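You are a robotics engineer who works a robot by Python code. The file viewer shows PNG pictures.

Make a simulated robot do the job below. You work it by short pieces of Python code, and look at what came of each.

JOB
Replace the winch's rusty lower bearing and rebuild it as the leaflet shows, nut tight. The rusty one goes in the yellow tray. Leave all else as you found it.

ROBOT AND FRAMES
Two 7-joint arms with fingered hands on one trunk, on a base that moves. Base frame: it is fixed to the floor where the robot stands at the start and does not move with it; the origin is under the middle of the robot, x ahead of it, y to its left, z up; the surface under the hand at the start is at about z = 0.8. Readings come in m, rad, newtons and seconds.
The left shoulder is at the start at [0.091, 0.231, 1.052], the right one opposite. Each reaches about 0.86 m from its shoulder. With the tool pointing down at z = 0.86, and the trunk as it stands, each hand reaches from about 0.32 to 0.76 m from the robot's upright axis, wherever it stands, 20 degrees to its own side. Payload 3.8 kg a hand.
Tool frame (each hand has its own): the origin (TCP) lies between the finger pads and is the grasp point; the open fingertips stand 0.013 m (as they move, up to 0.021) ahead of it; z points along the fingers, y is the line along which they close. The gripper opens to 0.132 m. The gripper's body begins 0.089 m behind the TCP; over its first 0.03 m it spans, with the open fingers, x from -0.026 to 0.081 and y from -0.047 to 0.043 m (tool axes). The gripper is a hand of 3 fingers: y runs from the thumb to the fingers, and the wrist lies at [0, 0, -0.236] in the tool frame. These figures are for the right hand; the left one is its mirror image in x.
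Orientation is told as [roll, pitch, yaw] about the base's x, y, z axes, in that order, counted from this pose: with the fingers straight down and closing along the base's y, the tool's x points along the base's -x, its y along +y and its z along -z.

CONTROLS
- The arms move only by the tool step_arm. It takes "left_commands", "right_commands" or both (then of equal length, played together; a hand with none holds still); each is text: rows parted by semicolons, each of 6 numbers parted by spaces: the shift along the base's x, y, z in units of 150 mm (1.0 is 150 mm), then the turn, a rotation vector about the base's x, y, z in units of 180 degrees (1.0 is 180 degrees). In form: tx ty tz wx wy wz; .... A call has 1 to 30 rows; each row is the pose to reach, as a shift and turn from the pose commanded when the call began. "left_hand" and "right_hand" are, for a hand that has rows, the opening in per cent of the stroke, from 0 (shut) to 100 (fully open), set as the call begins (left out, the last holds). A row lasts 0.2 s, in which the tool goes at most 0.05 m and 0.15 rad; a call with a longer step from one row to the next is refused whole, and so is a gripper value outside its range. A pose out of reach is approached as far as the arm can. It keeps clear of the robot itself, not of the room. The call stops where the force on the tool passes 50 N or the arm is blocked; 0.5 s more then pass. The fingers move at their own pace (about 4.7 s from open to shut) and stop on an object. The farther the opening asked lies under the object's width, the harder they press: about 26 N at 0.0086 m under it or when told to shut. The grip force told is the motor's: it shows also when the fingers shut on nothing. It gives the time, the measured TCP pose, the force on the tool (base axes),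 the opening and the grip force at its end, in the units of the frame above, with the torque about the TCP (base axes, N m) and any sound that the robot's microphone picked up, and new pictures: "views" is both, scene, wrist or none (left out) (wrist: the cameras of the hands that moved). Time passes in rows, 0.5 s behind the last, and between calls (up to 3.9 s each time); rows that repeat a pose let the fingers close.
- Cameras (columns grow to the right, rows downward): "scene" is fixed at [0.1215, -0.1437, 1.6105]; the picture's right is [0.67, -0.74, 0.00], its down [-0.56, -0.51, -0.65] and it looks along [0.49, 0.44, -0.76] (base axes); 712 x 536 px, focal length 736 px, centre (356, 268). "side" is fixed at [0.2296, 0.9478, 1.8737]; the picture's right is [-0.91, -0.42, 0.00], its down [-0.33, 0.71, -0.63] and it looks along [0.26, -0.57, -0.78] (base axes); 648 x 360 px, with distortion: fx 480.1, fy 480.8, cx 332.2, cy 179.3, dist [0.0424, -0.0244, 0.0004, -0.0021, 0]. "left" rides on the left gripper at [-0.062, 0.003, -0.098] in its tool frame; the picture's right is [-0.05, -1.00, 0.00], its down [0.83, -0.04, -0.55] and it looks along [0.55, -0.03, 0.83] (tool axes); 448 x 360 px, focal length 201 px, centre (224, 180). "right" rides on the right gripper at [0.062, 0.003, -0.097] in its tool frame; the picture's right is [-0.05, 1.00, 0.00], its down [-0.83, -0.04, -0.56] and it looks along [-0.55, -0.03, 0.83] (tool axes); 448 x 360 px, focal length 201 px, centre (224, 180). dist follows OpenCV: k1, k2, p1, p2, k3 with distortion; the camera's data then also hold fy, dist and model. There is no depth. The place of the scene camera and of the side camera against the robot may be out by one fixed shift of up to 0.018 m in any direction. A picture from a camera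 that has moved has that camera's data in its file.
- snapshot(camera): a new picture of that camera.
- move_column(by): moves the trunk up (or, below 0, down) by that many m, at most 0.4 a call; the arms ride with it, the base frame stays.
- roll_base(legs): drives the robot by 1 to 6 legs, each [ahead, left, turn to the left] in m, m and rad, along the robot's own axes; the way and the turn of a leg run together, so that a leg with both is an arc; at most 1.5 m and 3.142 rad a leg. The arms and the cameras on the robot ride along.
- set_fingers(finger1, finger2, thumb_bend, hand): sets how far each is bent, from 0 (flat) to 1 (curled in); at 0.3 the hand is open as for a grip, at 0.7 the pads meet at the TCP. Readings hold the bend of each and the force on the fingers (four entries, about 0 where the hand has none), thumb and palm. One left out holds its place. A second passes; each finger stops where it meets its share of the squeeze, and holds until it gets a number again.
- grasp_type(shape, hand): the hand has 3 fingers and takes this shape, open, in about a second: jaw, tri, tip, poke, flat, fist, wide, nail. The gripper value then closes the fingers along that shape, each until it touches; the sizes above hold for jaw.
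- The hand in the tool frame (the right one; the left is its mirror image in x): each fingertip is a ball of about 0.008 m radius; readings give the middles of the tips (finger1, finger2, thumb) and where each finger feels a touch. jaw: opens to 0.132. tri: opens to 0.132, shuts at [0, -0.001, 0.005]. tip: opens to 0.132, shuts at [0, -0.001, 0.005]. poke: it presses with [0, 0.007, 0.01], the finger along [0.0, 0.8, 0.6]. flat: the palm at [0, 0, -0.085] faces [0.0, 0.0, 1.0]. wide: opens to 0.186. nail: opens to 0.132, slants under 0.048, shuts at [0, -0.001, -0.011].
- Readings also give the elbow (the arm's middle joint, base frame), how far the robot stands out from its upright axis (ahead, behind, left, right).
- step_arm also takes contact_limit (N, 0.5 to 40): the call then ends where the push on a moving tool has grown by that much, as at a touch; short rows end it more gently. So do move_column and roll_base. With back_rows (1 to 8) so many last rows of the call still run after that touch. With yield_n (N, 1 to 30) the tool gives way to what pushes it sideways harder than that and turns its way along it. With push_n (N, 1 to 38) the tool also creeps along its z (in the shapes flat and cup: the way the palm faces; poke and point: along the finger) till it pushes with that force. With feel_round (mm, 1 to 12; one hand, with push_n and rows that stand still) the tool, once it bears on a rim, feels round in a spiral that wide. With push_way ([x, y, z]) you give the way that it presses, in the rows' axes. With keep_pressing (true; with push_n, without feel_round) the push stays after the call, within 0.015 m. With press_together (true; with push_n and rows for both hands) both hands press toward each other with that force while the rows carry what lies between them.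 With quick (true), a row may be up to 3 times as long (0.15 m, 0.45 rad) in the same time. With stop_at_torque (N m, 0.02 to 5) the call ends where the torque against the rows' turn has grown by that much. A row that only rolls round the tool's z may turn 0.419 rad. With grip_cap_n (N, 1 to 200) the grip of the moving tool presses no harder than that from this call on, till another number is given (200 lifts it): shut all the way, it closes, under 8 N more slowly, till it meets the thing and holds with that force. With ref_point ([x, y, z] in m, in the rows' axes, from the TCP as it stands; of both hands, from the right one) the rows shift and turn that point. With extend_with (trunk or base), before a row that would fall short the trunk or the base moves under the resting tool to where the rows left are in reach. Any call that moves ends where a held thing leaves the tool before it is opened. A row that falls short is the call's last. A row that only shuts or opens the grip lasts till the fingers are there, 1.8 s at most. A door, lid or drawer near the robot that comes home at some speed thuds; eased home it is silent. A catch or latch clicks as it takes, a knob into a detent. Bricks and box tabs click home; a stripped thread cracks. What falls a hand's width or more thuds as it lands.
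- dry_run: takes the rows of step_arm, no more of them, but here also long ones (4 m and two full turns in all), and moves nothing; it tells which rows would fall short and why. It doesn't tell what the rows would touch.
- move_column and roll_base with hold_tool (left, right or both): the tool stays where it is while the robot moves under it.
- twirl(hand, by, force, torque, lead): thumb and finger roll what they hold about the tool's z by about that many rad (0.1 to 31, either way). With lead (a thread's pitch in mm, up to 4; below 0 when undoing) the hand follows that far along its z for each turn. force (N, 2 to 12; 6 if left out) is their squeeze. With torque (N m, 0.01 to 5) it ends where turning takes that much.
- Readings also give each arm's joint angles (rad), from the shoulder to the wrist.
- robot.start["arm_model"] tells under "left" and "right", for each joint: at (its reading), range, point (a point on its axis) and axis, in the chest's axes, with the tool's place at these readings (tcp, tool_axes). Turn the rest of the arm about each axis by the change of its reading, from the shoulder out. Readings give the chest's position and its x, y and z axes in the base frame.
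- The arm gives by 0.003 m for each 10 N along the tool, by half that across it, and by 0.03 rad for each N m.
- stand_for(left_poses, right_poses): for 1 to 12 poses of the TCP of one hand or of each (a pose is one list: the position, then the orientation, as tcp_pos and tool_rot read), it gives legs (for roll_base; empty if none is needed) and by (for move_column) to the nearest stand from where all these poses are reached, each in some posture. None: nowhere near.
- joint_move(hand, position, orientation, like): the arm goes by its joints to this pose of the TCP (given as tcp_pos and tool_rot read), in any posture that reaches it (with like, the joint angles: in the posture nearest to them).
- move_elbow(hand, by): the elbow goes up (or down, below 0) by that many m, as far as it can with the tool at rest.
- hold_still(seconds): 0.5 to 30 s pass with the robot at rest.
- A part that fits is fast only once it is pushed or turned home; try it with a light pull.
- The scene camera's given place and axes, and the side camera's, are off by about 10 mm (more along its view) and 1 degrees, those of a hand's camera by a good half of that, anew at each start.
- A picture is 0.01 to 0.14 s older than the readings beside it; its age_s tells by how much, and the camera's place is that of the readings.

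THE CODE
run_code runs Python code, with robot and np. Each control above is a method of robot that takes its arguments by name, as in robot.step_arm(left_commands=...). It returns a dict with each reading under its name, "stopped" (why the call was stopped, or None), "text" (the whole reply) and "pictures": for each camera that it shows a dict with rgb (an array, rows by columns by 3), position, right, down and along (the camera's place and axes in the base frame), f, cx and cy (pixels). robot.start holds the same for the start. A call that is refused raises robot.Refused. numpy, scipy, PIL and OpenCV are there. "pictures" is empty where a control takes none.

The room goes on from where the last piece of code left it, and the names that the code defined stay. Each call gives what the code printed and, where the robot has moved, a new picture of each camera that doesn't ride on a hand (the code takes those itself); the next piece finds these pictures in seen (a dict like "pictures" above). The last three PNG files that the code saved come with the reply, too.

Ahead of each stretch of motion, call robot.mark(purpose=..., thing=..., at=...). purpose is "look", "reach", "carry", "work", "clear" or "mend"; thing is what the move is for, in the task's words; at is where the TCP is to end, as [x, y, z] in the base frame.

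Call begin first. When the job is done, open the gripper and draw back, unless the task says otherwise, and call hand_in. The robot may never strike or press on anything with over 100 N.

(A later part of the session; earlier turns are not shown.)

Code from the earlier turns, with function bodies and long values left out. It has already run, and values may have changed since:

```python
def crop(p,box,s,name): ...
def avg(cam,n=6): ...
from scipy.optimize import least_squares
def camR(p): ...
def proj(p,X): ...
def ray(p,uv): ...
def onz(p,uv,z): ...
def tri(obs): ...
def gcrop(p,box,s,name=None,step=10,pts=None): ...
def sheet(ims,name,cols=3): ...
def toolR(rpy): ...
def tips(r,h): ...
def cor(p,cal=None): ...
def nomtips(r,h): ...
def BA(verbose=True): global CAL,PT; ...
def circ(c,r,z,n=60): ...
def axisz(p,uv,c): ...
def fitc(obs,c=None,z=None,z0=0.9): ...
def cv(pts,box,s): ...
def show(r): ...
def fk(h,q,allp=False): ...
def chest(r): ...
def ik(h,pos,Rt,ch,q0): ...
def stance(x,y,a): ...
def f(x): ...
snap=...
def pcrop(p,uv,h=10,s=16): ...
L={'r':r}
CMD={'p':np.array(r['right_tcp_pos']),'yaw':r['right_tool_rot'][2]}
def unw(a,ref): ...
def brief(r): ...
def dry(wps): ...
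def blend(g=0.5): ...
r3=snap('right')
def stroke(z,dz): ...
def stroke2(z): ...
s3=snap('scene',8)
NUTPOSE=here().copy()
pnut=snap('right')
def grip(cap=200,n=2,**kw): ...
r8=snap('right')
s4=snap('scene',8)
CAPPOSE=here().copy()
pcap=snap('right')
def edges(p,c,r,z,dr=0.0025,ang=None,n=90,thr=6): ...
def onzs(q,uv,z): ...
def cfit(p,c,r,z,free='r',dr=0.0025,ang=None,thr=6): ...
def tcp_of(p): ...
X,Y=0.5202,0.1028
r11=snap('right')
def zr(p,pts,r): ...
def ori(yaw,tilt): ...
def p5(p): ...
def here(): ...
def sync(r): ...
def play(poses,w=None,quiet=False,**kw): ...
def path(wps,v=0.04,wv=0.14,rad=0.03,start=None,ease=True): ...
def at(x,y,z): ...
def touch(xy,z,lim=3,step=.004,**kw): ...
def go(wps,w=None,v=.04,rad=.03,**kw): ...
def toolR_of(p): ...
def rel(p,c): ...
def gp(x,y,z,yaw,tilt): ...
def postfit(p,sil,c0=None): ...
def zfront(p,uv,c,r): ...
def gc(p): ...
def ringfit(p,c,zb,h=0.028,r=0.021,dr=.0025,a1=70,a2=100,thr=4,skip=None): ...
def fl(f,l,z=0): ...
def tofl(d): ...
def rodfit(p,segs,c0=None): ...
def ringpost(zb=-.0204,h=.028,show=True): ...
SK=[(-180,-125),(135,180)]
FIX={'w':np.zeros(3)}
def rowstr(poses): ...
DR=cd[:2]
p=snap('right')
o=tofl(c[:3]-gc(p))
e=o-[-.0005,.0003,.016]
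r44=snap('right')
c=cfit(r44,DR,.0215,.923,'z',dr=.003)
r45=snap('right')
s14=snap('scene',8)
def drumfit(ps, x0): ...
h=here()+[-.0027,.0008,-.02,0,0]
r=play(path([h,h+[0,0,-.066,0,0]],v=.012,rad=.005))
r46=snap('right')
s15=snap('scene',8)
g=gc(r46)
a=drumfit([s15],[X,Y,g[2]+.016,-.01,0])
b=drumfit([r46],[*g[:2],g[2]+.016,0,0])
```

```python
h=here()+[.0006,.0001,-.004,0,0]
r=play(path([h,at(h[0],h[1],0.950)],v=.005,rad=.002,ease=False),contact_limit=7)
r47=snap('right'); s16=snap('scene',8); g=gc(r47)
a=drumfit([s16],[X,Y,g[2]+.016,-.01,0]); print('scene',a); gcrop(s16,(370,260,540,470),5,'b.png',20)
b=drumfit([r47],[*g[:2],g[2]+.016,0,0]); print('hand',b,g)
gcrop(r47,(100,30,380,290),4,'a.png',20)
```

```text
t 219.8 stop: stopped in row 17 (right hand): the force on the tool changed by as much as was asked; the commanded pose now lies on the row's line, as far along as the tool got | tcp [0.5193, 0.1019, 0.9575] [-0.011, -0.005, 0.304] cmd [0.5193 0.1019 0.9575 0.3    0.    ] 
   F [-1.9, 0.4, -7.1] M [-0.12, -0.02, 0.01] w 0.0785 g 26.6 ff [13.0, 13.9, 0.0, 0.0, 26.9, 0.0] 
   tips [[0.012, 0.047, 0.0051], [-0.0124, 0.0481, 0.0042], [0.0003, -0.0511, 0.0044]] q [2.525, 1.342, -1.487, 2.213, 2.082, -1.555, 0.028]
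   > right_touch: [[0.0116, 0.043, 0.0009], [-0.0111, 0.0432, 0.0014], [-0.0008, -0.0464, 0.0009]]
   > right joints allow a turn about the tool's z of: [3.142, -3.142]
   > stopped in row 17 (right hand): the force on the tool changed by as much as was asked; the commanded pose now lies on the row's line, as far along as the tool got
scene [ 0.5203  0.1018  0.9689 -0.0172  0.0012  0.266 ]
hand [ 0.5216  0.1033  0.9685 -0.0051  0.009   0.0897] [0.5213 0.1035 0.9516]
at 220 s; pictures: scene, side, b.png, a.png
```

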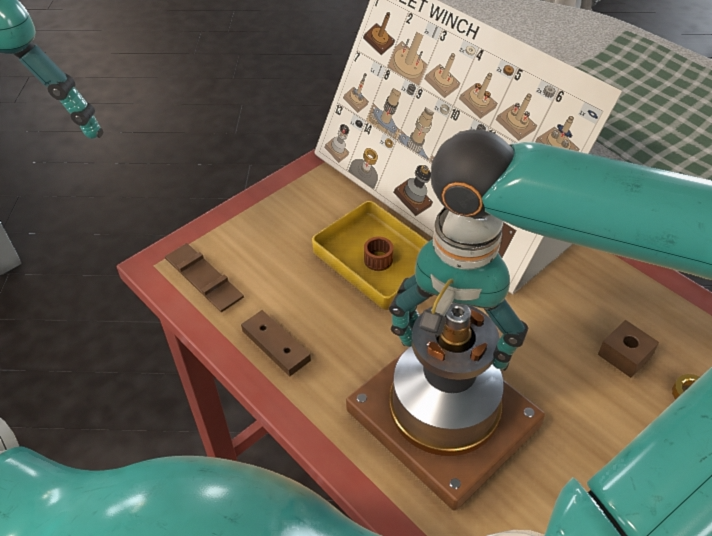

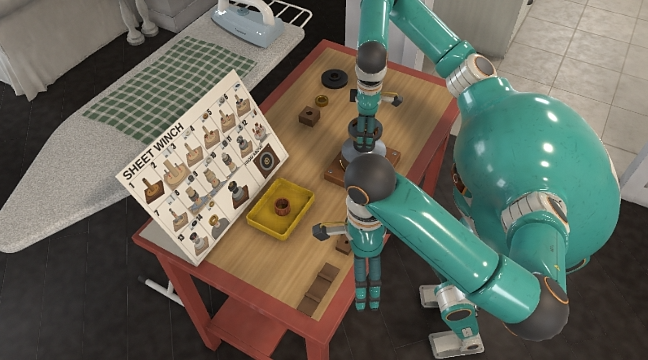

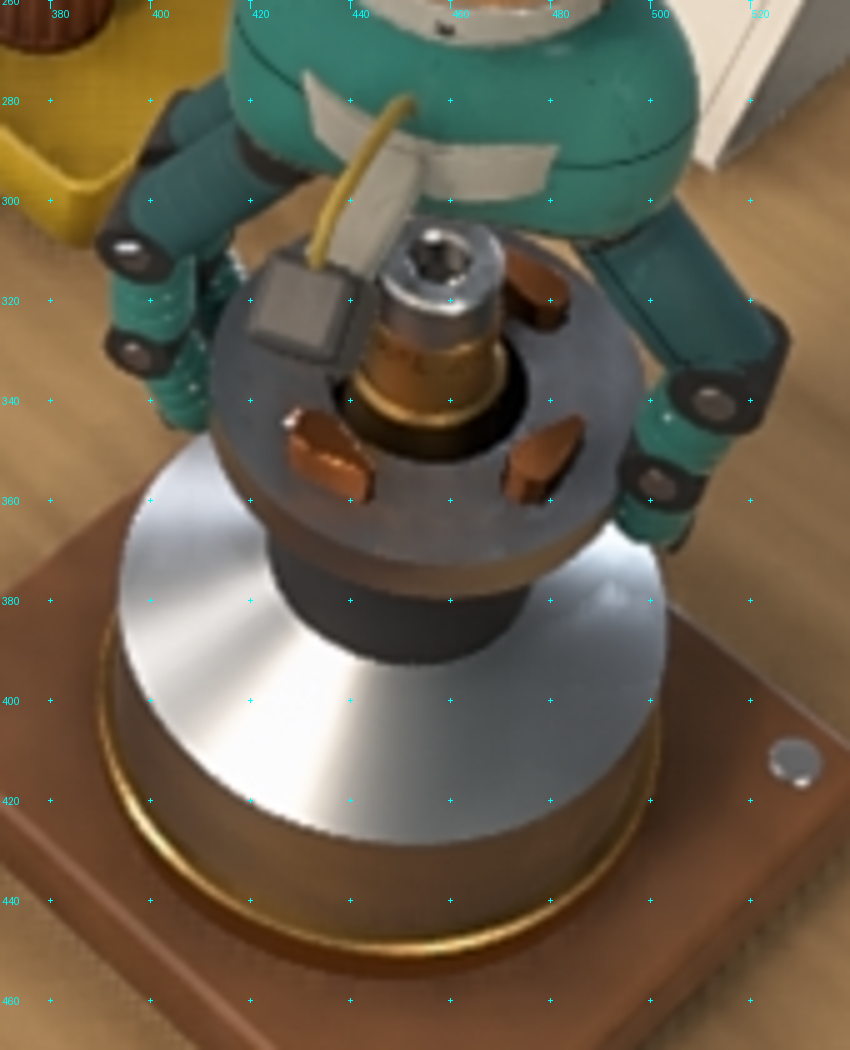

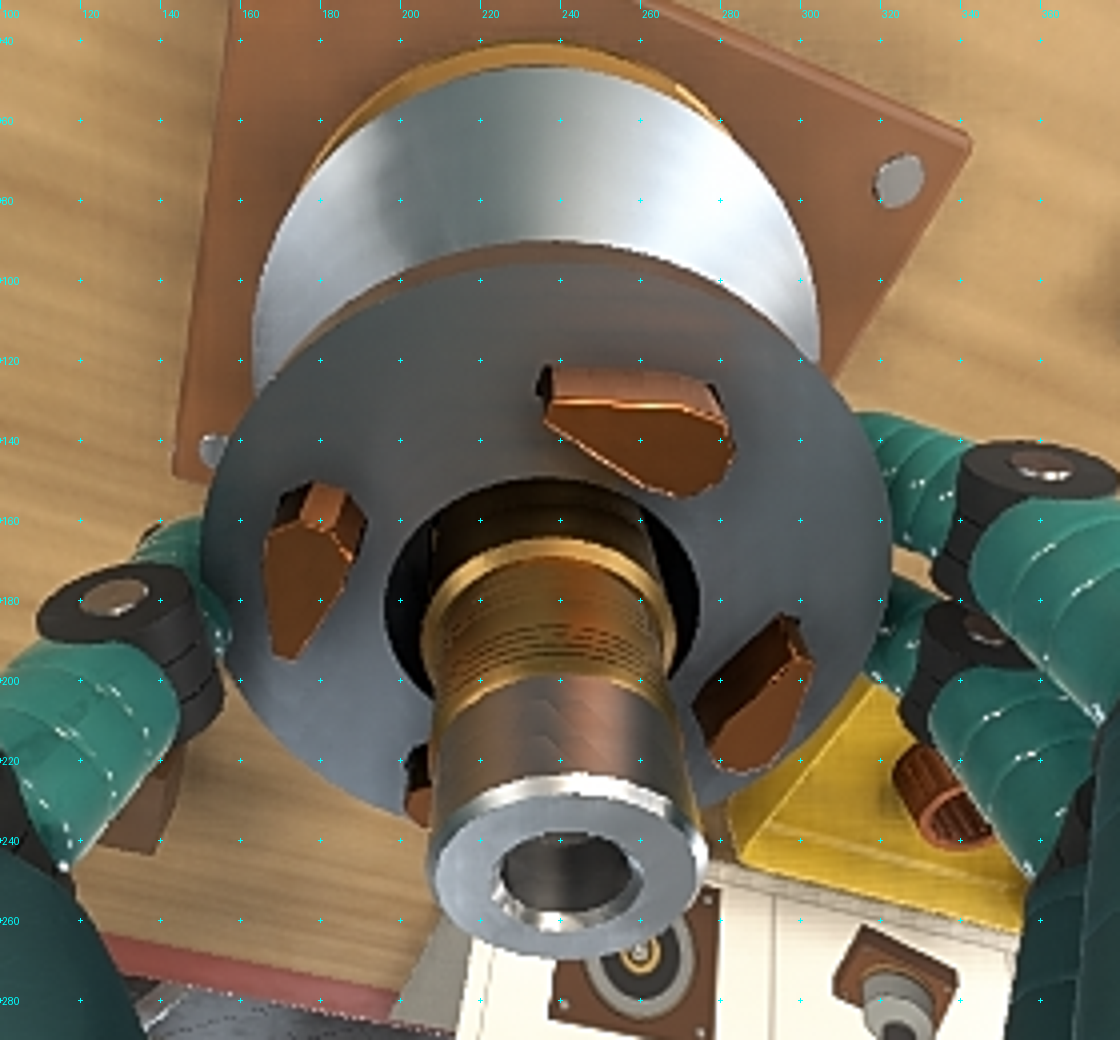

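```python
play([here()+[-.0003,0,-.003,0,0]])
robot.mark(purpose='clear',thing='winch drum',at=[X,Y,1.04])
play([here()],w=0.106); blend(.6)
assert L['r']['right_width']>.1
r48=snap('right'); g=gc(r48); print('hand',drumfit([r48],[*g[:2],.966,0,0]), 'orig',drumfit([r11],[X,Y,.966,0,0]))
robot.mark(purpose='reach',thing='winch cap',at=[*CAPPOSE[:2],0.815])
FIX['w']=np.array([0.0065,0.0075,0])
go([at(*CMD['p'][:2],1.045),at(0.62,0.0,1.02),at(*CAPPOSE[:2],0.92),at(*CAPPOSE[:2],0.85)],rad=.03,w=0.108); FIX['w']=np.zeros(3)
s17=snap('scene',8); print('scene',drumfit([s17],[X,Y,.966,-.01,0]),'orig',drumfit([s4],[X,Y,.966,-.01,0]))
sheet([gcrop(s4,(380,290,515,465),5,None,10),gcrop(s17,(380,290,515,465),5,None,10)],'b.png',2)
r49=snap('right')
for p in (pcap,r49):
    a=ringfit(p,CAPPOSE[:2],.80,h=.013,r=.046,a1=55,skip=[(-180,-120),(120,180)],dr=.003); print(a,tofl(a[:3]-gc(p)))
gcrop(r49,(100,30,380,250),4,'a.png',20,L['uv'])
```

```text
t 220.4 stop: None | tcp [0.5174, 0.1029, 0.9566] [-0.015, -0.007, 0.3] cmd [0.519  0.1019 0.9545 0.3    0.    ] 
   F [-2.0, 0.4, -1.5] M [-0.3, -0.11, -0.03] w 0.0785 g 26.1 ff [13.2, 13.4, 0.1, 0.0, 26.4, 0.0] 
   tips [[0.012, 0.047, 0.0051], [-0.0124, 0.0481, 0.0042], [0.0003, -0.0511, 0.0044]] q [2.525, 1.337, -1.489, 2.215, 2.079, -1.555, 0.035]
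   > right_touch: [[0.0115, 0.0429, 0.001], [-0.0108, 0.0439, 0.0009], [-0.0009, -0.0453, 0.0013]]
   > right joints allow a turn about the tool's z of: [2.967, -3.142]
t 222.7 stop: None | tcp [0.5178, 0.1027, 0.9571] [-0.022, -0.005, 0.302] cmd [0.519  0.1019 0.9545 0.3    0.    ] 
   F [0.2, -0.1, -0.3] M [-0.01, 0.01, -0.01] w 0.1055 g 0.1 ff [0.0, 0.0, 0.1, 0.1, 0.1, 0.0] 
   tips [[0.0117, 0.0615, 0.0049], [-0.0118, 0.0611, 0.005], [0.0002, -0.0629, 0.004]] q [2.524, 1.333, -1.487, 2.211, 2.08, -1.56, 0.035]
   > right_mean force: [-0.24, 0.16, -1.98]
   > right joints allow a turn about the tool's z of: [2.967, -3.142]
hand [0.5206 0.1037 0.9677 0.001  0.0006 0.0842] orig [ 0.5196  0.1024  0.9676  0.0018 -0.0001  0.0944]
t 226.3 stop: None | tcp [0.7598, -0.225, 0.8478] [-0.001, -0.008, 0.302] cmd [ 0.7587 -0.2248  0.85    0.3012  0.    ] 
   F [-0.1, 0.3, -0.1] M [0.01, 0.01, -0.01] w 0.1073 g 0.0 ff [0.0, 0.0, 0.0, 0.1, 0.0, 0.0] 
   tips [[0.0121, 0.062, 0.0064], [-0.0126, 0.0621, 0.0045], [0.0002, -0.0629, 0.004]] q [2.133, 2.004, -1.73, 1.651, 1.813, -1.436, -1.295]
   > right joints allow a turn about the tool's z of: [4.189, -1.571]
scene [ 0.5208  0.1029  0.9663 -0.0098 -0.0049  0.1929] orig [ 0.5199  0.1024  0.9661 -0.011  -0.0034  0.207 ]
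[ 0.7574 -0.2266  0.8019  0.0758 45.    ] [-0.0033 -0.0005 -0.0069]
[ 0.7566 -0.2261  0.8018  0.0968 50.    ] [-0.0039 -0.001  -0.0408]
at 226 s; pictures: scene, side, b.png, a.png
```

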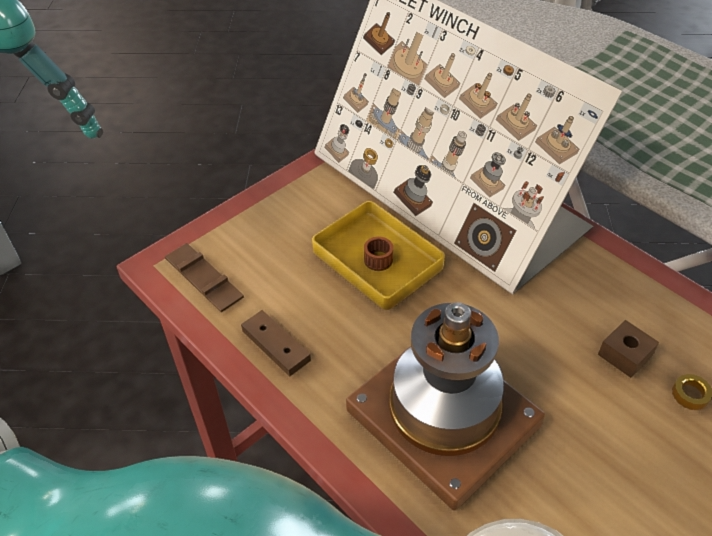

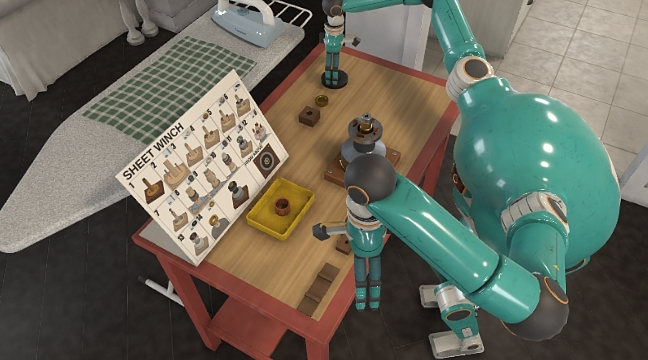

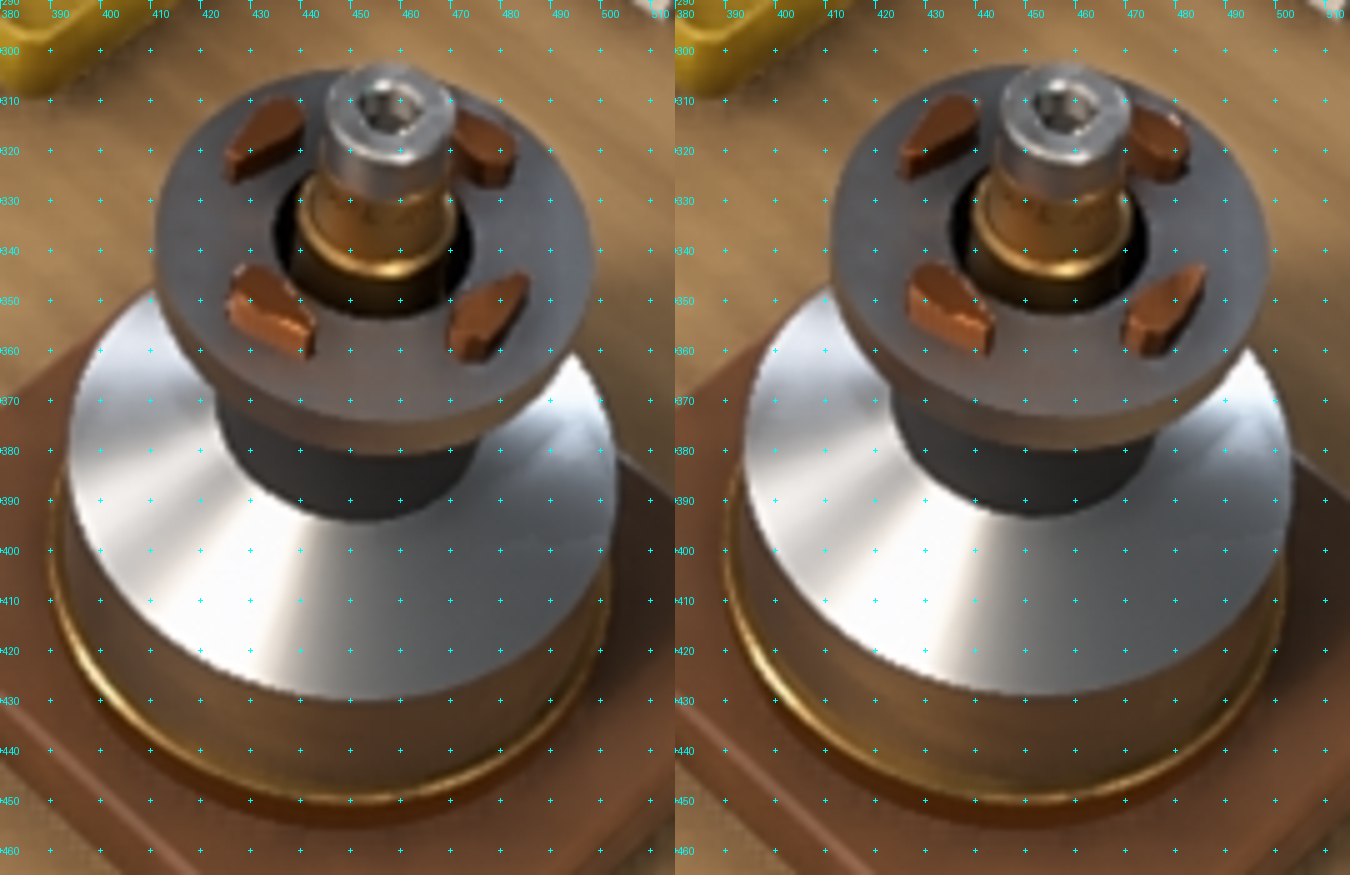

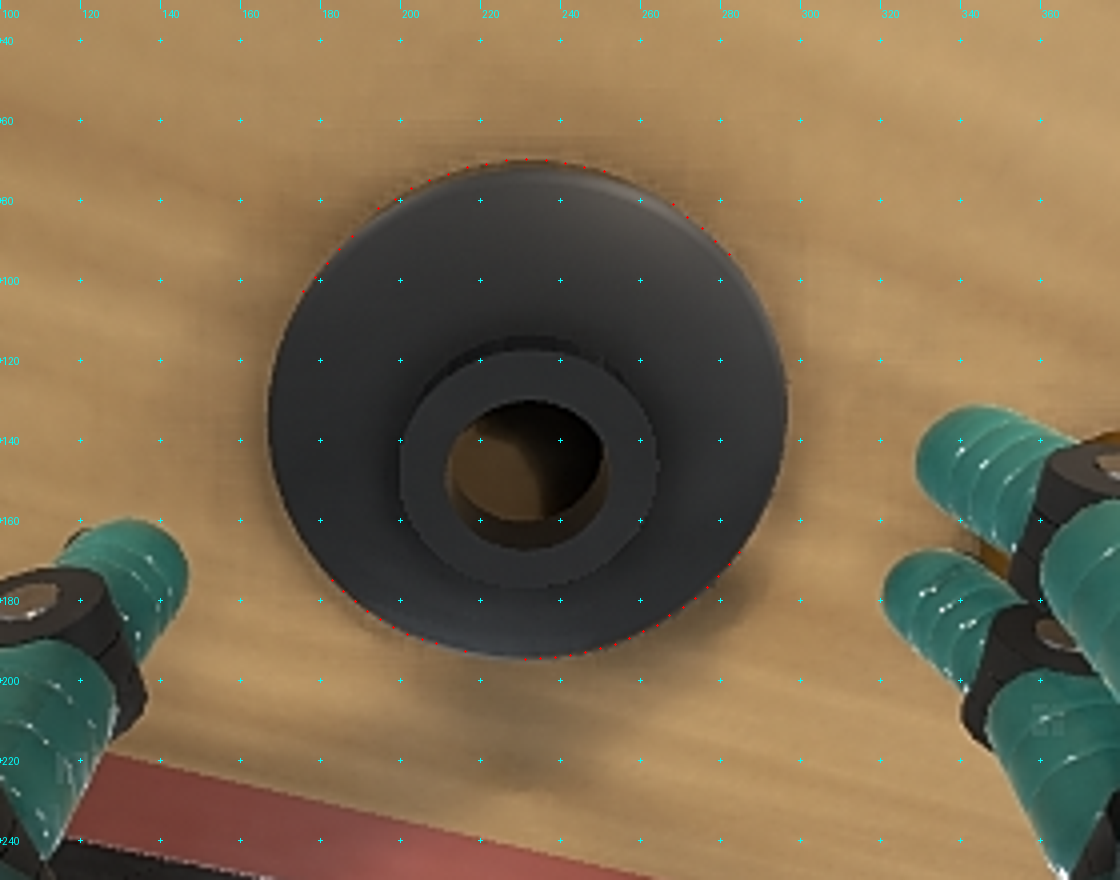

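```python
FIX['w']=-fl(0,-0.005)[:3]
play(path([here()+fl(-.0026,-.0009,-.032)],v=.015),w=0.102); FIX['w']=np.zeros(3)
def capfit(p,c,z): return ringfit(p,c,z,h=.013,r=.046,a1=55,skip=[(-180,-125),(125,180)],dr=.0025)
p=snap('right'); a=capfit(p,a,.8015); o=tofl(a[:3]-gc(p)); print(a,o)
e=o-[-.001,.0003,-.0082]; print('err',e); assert np.abs(e).max()<.005
h=here()+fl(*(e*.75))
r=play([h]*6,w=0,grip_cap_n=18)
if r['right_finger forces'][4]<12: r=play([h]*3)
r50=snap('right'); a=capfit(r50,a,.8015); OC=tofl(a[:3]-gc(r50)); print(a,OC); gcrop(r50,(100,30,380,250),3,'b.png',20)
assert r['right_finger forces'][4]>10
robot.mark(purpose='carry',thing='winch cap',at=[X,Y,0.98])
go([at(*CMD['p'][:2],0.92),at(0.63,-0.01,1.05),at(X,Y,1.052),at(X,Y,1.03)],rad=.035,v=.035)
r51=snap('right'); g=gc(r51); a=capfit(r51,g[:2]+fl(*OC)[:2],g[2]+OC[2]); print(g,a,tofl(a[:3]-g))
gcrop(r51,(100,30,380,250),4,'a.png',20)
s18=snap('scene',8); gcrop(s18,(380,240,540,400),6,'c.png',10,proj(cor(s18),circ((X,Y),.0145,a[2]+.0215)))
```

```text
t 227.5 stop: None | tcp [0.7561, -0.224, 0.8155] [-0.002, 0.002, 0.301] cmd [ 0.7565 -0.2264  0.818   0.3012  0.    ] 
   F [-0.2, -1.2, -0.3] M [0.0, 0.01, 0.0] w 0.1002 g 0.1 ff [0.0, 0.0, 0.0, 0.1, 0.1, 0.0] 
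   tips [[0.0125, 0.0591, 0.0046], [-0.0125, 0.0586, 0.0047], [-0.0005, -0.0598, 0.0039]] q [2.075, 1.991, -1.772, 1.669, 1.817, -1.34, -1.292]
   > right joints allow a turn about the tool's z of: [4.189, -1.571]
[ 0.7567 -0.2258  0.8011  0.0868 44.    ] [-0.0009 -0.0019 -0.0091]
err [ 0.0001 -0.0022 -0.0009]
t 228.9 stop: None | tcp [0.7575, -0.2259, 0.8165] [-0.001, 0.0, 0.3] cmd [ 0.7571 -0.228   0.8174  0.3012  0.    ] 
   F [0.2, -0.3, 0.4] M [-0.04, 0.02, -0.01] w 0.0815 g 18.1 ff [8.6, 7.9, 0.0, 0.0, 16.0, 0.0] 
   tips [[0.012, 0.0472, 0.0049], [-0.0115, 0.0489, 0.0056], [0.0004, -0.0526, 0.004]] q [2.073, 1.993, -1.77, 1.663, 1.819, -1.34, -1.299]
   > right_mean force: [0.0, -0.13, 0.11]
   > right_touch: [[0.0103, 0.043, 0.0059], [-0.011, 0.0432, 0.0045], [-0.001, -0.048, 0.0043]]
   > right joints allow a turn about the tool's z of: [4.189, -1.571]
[ 0.7572 -0.227   0.8011  0.0824 45.    ] [ 0.0001 -0.0007 -0.0093]
t 232.8 stop: None | tcp [0.5192, 0.1041, 1.0298] [-0.003, 0.001, 0.301] cmd [0.5202 0.1028 1.03   0.3012 0.    ] 
   F [-0.1, 0.4, -0.4] M [0.01, -0.01, 0.0] w 0.0803 g 18.0 ff [8.8, 8.3, 0.0, 0.0, 16.7, 0.1] 
   tips [[0.012, 0.0472, 0.0049], [-0.0126, 0.0478, 0.0049], [0.0004, -0.0526, 0.004]] q [2.625, 1.33, -1.405, 2.065, 2.217, -1.71, -0.016]
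   > right_touch: [[0.0104, 0.0423, 0.0047], [-0.0121, 0.0425, 0.0053], [-0.0009, -0.047, 0.0037]]
   > right joints allow a turn about the tool's z of: [3.142, -3.142]
[0.5202 0.1035 1.0239] [ 0.5206  0.1027  1.0148  0.1692 44.    ] [ 0.0002 -0.0009 -0.0091]
at 233 s; pictures: scene, side, b.png, a.png, c.png
```

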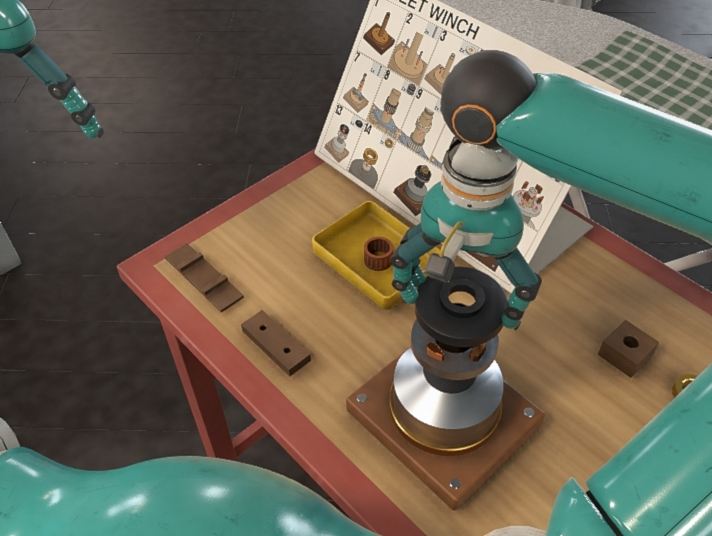

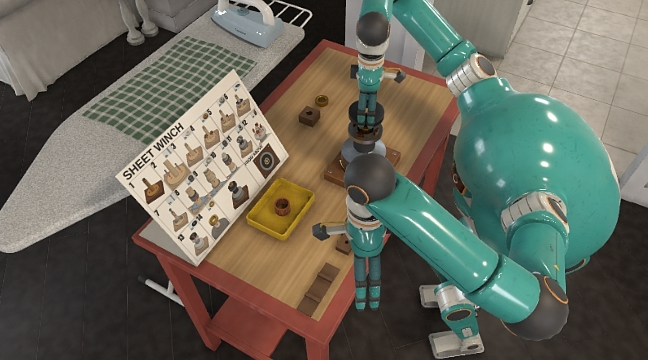

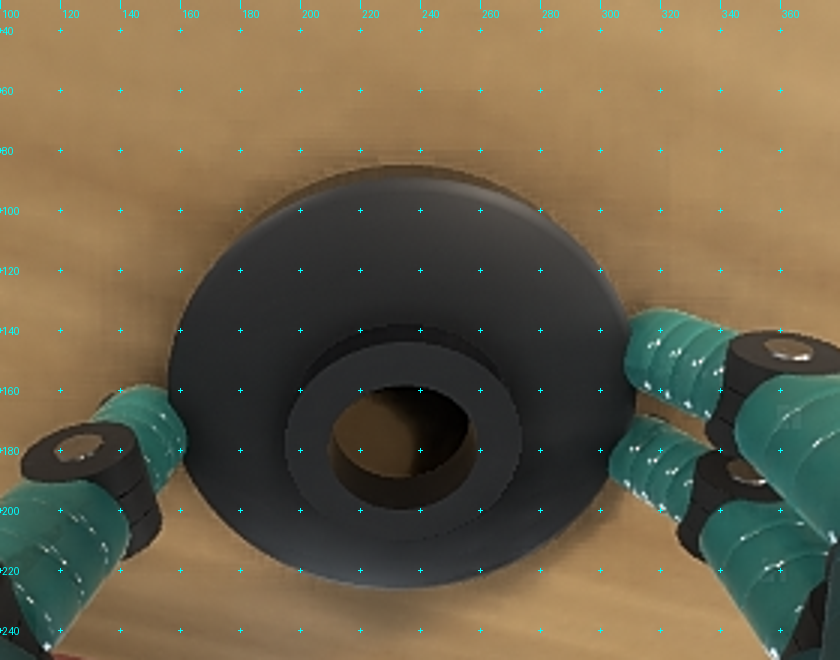

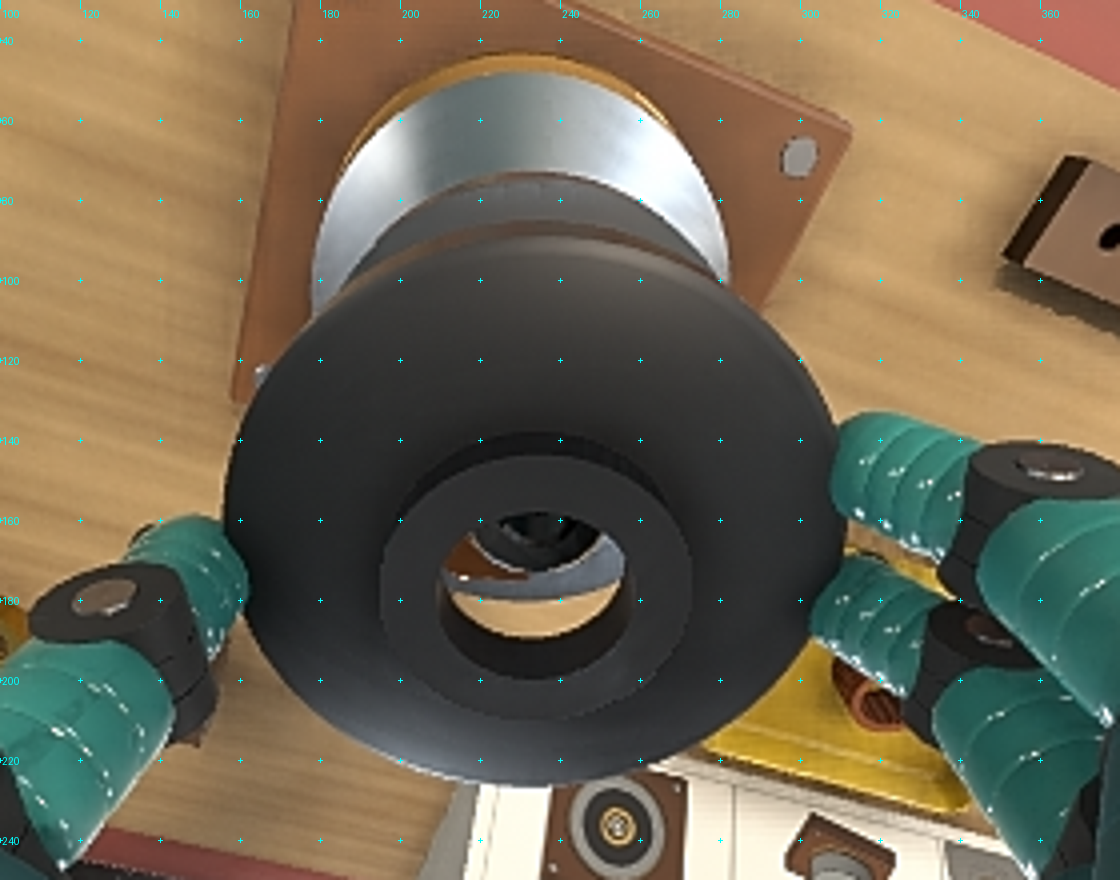

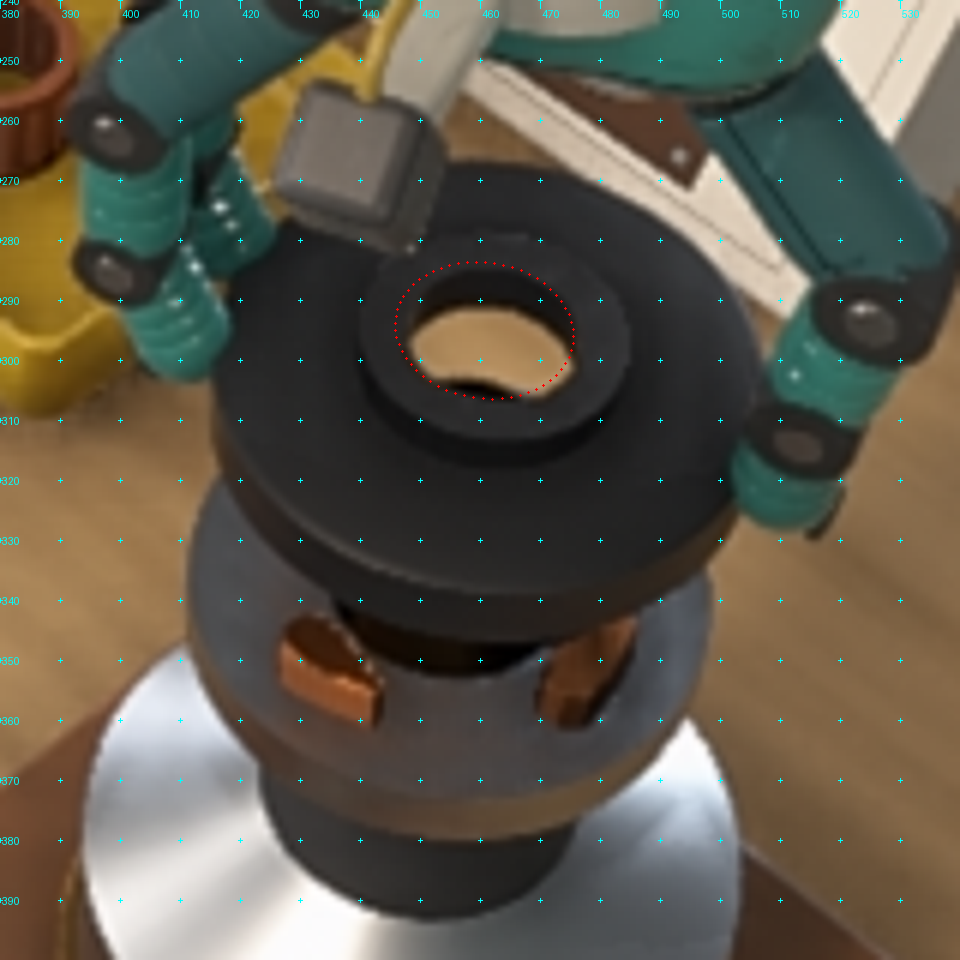

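```python
print('cap',a)
c=cfit(r51,a,.022,a[2]+.0215,'n',dr=.0015,thr=2,ang=[(-100,100)]); print('boss',c)
c=cfit(r51,a,.0145,a[2]+.0215,'r',dr=.0015,thr=2); print('hole',c)
d=cfit(r51,(X,Y),.013,1.0095,'n',ang=[(-180,-110),(110,180)],dr=.002); print('spindle',d)
d2=cfit(r51,(X,Y),.062,.8845,'n',ang=[(-80,80)],dr=.002); print('skirt',d2)
d3=cfit(r51,(X,Y),.046,.967,'n',ang=[(-55,55)],dr=.002); print('flange',d3)
print('scene cap',ringfit(s18,(X,Y),a[2],h=.013,r=.046,a1=60,skip=[(-180,-125),(125,180)],dr=.0025), 'seated',ringfit(s3,(X,Y),.966,h=.013,r=.046,a1=60,skip=[(-180,-125),(125,180)],dr=.0025))
```

```text
cap [ 0.5206  0.1027  1.0148  0.1692 44.    ]
boss [ 0.5205  0.1025  1.0363  0.022   0.07   51.    ]
hole [ 0.5207  0.1025  1.0363  0.0141  0.1098 75.    ]
spindle [ 0.5183  0.1036  1.0095  0.013   0.2378 24.    ]
skirt [ 0.5204  0.104   0.8845  0.062   0.0814 41.    ]
flange [ 0.5197  0.1034  0.967   0.046   0.3278 23.    ]
scene cap [ 0.5236  0.1028  1.0102  0.1726 38.    ] seated [ 0.523   0.1044  0.9613  0.1315 50.    ]
at 233 s; pictures: none, as the robot has not moved
```

```python
r=play(path([here()+[-.0012,.0009,-.011,0,0]],v=.005,ease=False),contact_limit=4)
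p=snap('right'); g=gc(p); a=g+fl(.0002,-.001,-.0091)[:3]
d=cfit(p,a,.013,1.0095,'n',ang=[(-180,-100),(100,180)],dr=.002); d2=cfit(p,(X,Y),.062,.8845,'n',ang=[(-80,80)],dr=.002); print(a,d,d2)
e=0.6*(d[:2]-a[:2])+0.4*(d2[:2]-[.0007,.0004]-a[:2]); print(e); assert np.abs(e).max()<.003
h=here()+[*(e*.7),-.003,0,0]
r=play(path([h,at(h[0],h[1],0.974)],v=.004,ease=False,rad=.001),contact_limit=5)
r52=snap('right'); sheet([gcrop(r8,(140,60,330,250),3.5,None,20),gcrop(r52,(140,60,330,250),3.5,None,20)],'a.png',2); print(gc(r52))
```

```text
t 233.9 stop: None | tcp [0.518, 0.105, 1.0172] [-0.001, 0.001, 0.301] cmd [0.519  0.1037 1.019  0.3012 0.    ] 
   F [-0.5, 0.1, -0.9] M [-0.02, 0.03, 0.01] w 0.0803 g 18.4 ff [8.8, 8.4, 0.0, 0.0, 16.6, 0.0] 
   tips [[0.012, 0.0472, 0.0049], [-0.0126, 0.0478, 0.0049], [0.0004, -0.0526, 0.004]] q [2.601, 1.332, -1.408, 2.093, 2.196, -1.682, -0.007]
   > right_touch: [[0.0101, 0.0414, 0.0052], [-0.0106, 0.043, 0.0051], [-0.0014, -0.0468, 0.0039]]
   > right joints allow a turn about the tool's z of: [3.142, -3.142]
[0.5199 0.103  1.0019] [ 0.5184  0.1021  1.0095  0.013   0.1105 32.    ] [ 0.5201  0.1027  0.8845  0.062   0.075  38.    ]
[-0.001  -0.0008]
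t 236.6 stop: stopped in row 11 (right hand): the force on the tool changed by as much as was asked; the commanded pose now lies on the row's line, as far along as the tool got | tcp [0.518, 0.1043, 0.982] [-0.001, 0.001, 0.299] cmd [0.518  0.1043 0.982  0.3012 0.    ] 
   F [-1.4, -2.4, 1.6] M [-0.07, 0.01, -0.01] w 0.0801 g 17.7 ff [9.3, 8.3, 0.0, 0.1, 18.6, 0.0] 
   tips [[0.0117, 0.0471, 0.0051], [-0.0126, 0.0478, 0.0049], [0.0004, -0.0526, 0.004]] q [2.548, 1.34, -1.445, 2.164, 2.135, -1.604, 0.012]
   > right_touch: [[0.0103, 0.0418, 0.0049], [-0.0113, 0.0439, 0.0045], [-0.0005, -0.0467, 0.0028]]
   > right joints allow a turn about the tool's z of: [3.142, -3.142]
   > stopped in row 11 (right hand): the force on the tool changed by as much as was asked; the commanded pose now lies on the row's line, as far along as the tool got
[0.5189 0.1046 0.9771]
at 237 s; pictures: scene, side, a.png
```

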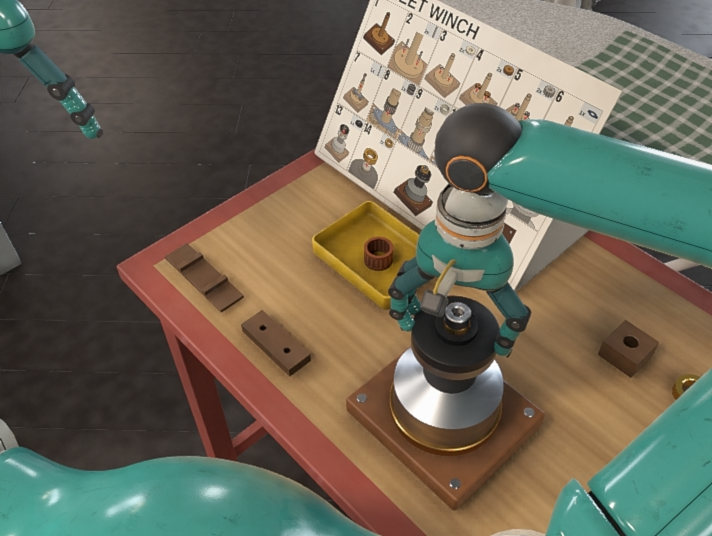

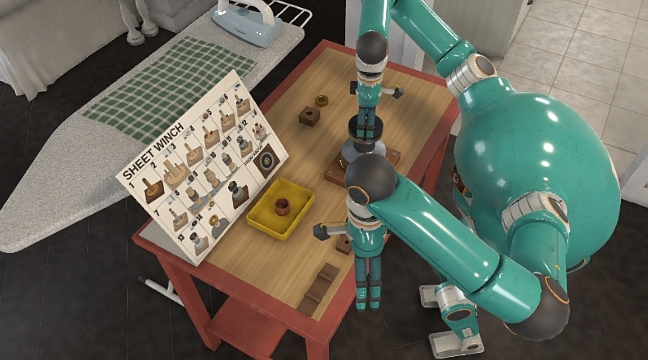

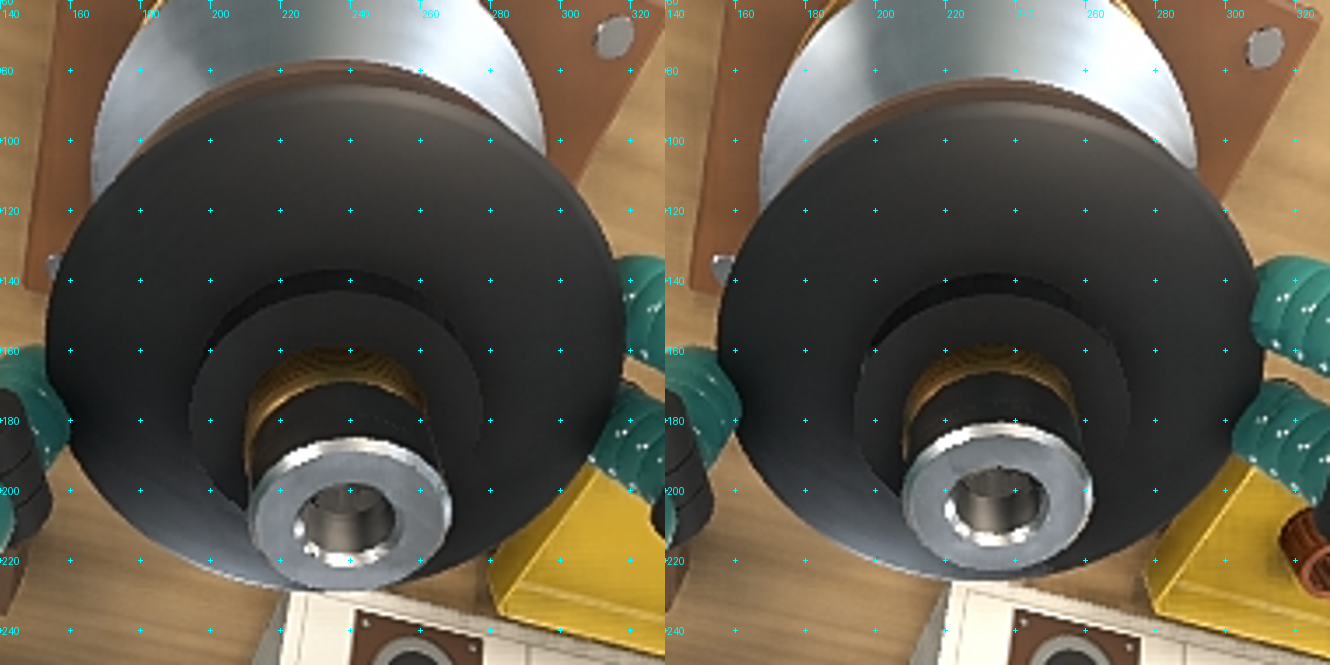

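```python
robot.mark(purpose='clear',thing='winch cap',at=[X,Y,1.04])
play([here()],w=0.100); blend(.6)
assert L['r']['right_width']>.095
robot.mark(purpose='reach',thing='winch nut',at=[*NUTPOSE[:2],0.815])
go([at(*CMD['p'][:2],1.01)],quiet=True)
go([at(*CMD['p'][:2],1.045),(0.62,0.0,1.02,0.85),(*NUTPOSE[:2],0.91,1.5),(*NUTPOSE[:2],0.85,1.5)],rad=.025,w=0.062)
s19=snap('scene',8)
sheet([gcrop(s3,(400,285,510,400),6,None,10),gcrop(s19,(400,285,510,400),6,None,10)],'b.png',2)
r53=snap('right')
def nutfit(p,c,z,sk=None): return ringfit(p,c,z,h=.014,r=.022,a1=55,skip=sk or [(-180,-75),(75,180)],dr=.002)
a=nutfit(r3,(X,Y-.001),.988,SK); print('first grip',a,toolR_of(r3).T@(a[:3]-gc(r3)))
for p in (pnut,r53):
    a=nutfit(p,NUTPOSE[:2]+[.001,.001],.801); print(a,tofl(a[:3]-gc(p)))
gcrop(r53,(100,30,380,250),4,'a.png',20,L['uv'])
```

```text
t 237.9 stop: None | tcp [0.5189, 0.1043, 0.982] [-0.001, 0.002, 0.301] cmd [0.518  0.1043 0.982  0.3012 0.    ] 
   F [-0.6, 0.3, -0.2] M [-0.03, 0.0, -0.01] w 0.0972 g 0.1 ff [0.0, 0.1, 0.0, 0.0, 0.0, 0.1] 
   tips [[0.0127, 0.0583, 0.0053], [-0.0123, 0.0584, 0.0058], [-0.0004, -0.06, 0.0035]] q [2.546, 1.34, -1.445, 2.164, 2.133, -1.602, 0.01]
   > right_mean force: [-0.9, -0.82, 0.38]
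   > right joints allow a turn about the tool's z of: [3.142, -3.142]
t 241.5 stop: None | tcp [0.7456, -0.111, 0.8483] [-0.004, 0.002, 1.502] cmd [ 0.7492 -0.1105  0.85    1.5     0.    ] 
   F [-0.7, 0.6, 0.7] M [-0.01, 0.0, -0.03] w 0.0618 g 0.1 ff [0.0, 0.0, 0.0, 0.1, 0.0, 0.0] 
   tips [[0.0112, 0.0392, 0.0055], [-0.0113, 0.0388, 0.0055], [-0.0002, -0.0405, 0.0051]] q [1.918, 1.822, -1.424, 1.78, 1.796, -1.454, -2.173]
   > right joints allow a turn about the tool's z of: [5.061, -0.698]
first grip [ 0.5209  0.1016  0.9893  0.2303 47.    ] [ 0.0006 -0.0003  0.0064]
[ 0.7502 -0.1082  0.8003  0.1997 72.    ] [ 0.0021 -0.0007 -0.0083]
[ 0.75   -0.1088  0.8018  0.1973 71.    ] [ 0.0039 -0.0033 -0.0419]
at 241 s; pictures: scene, side, b.png, a.png
```

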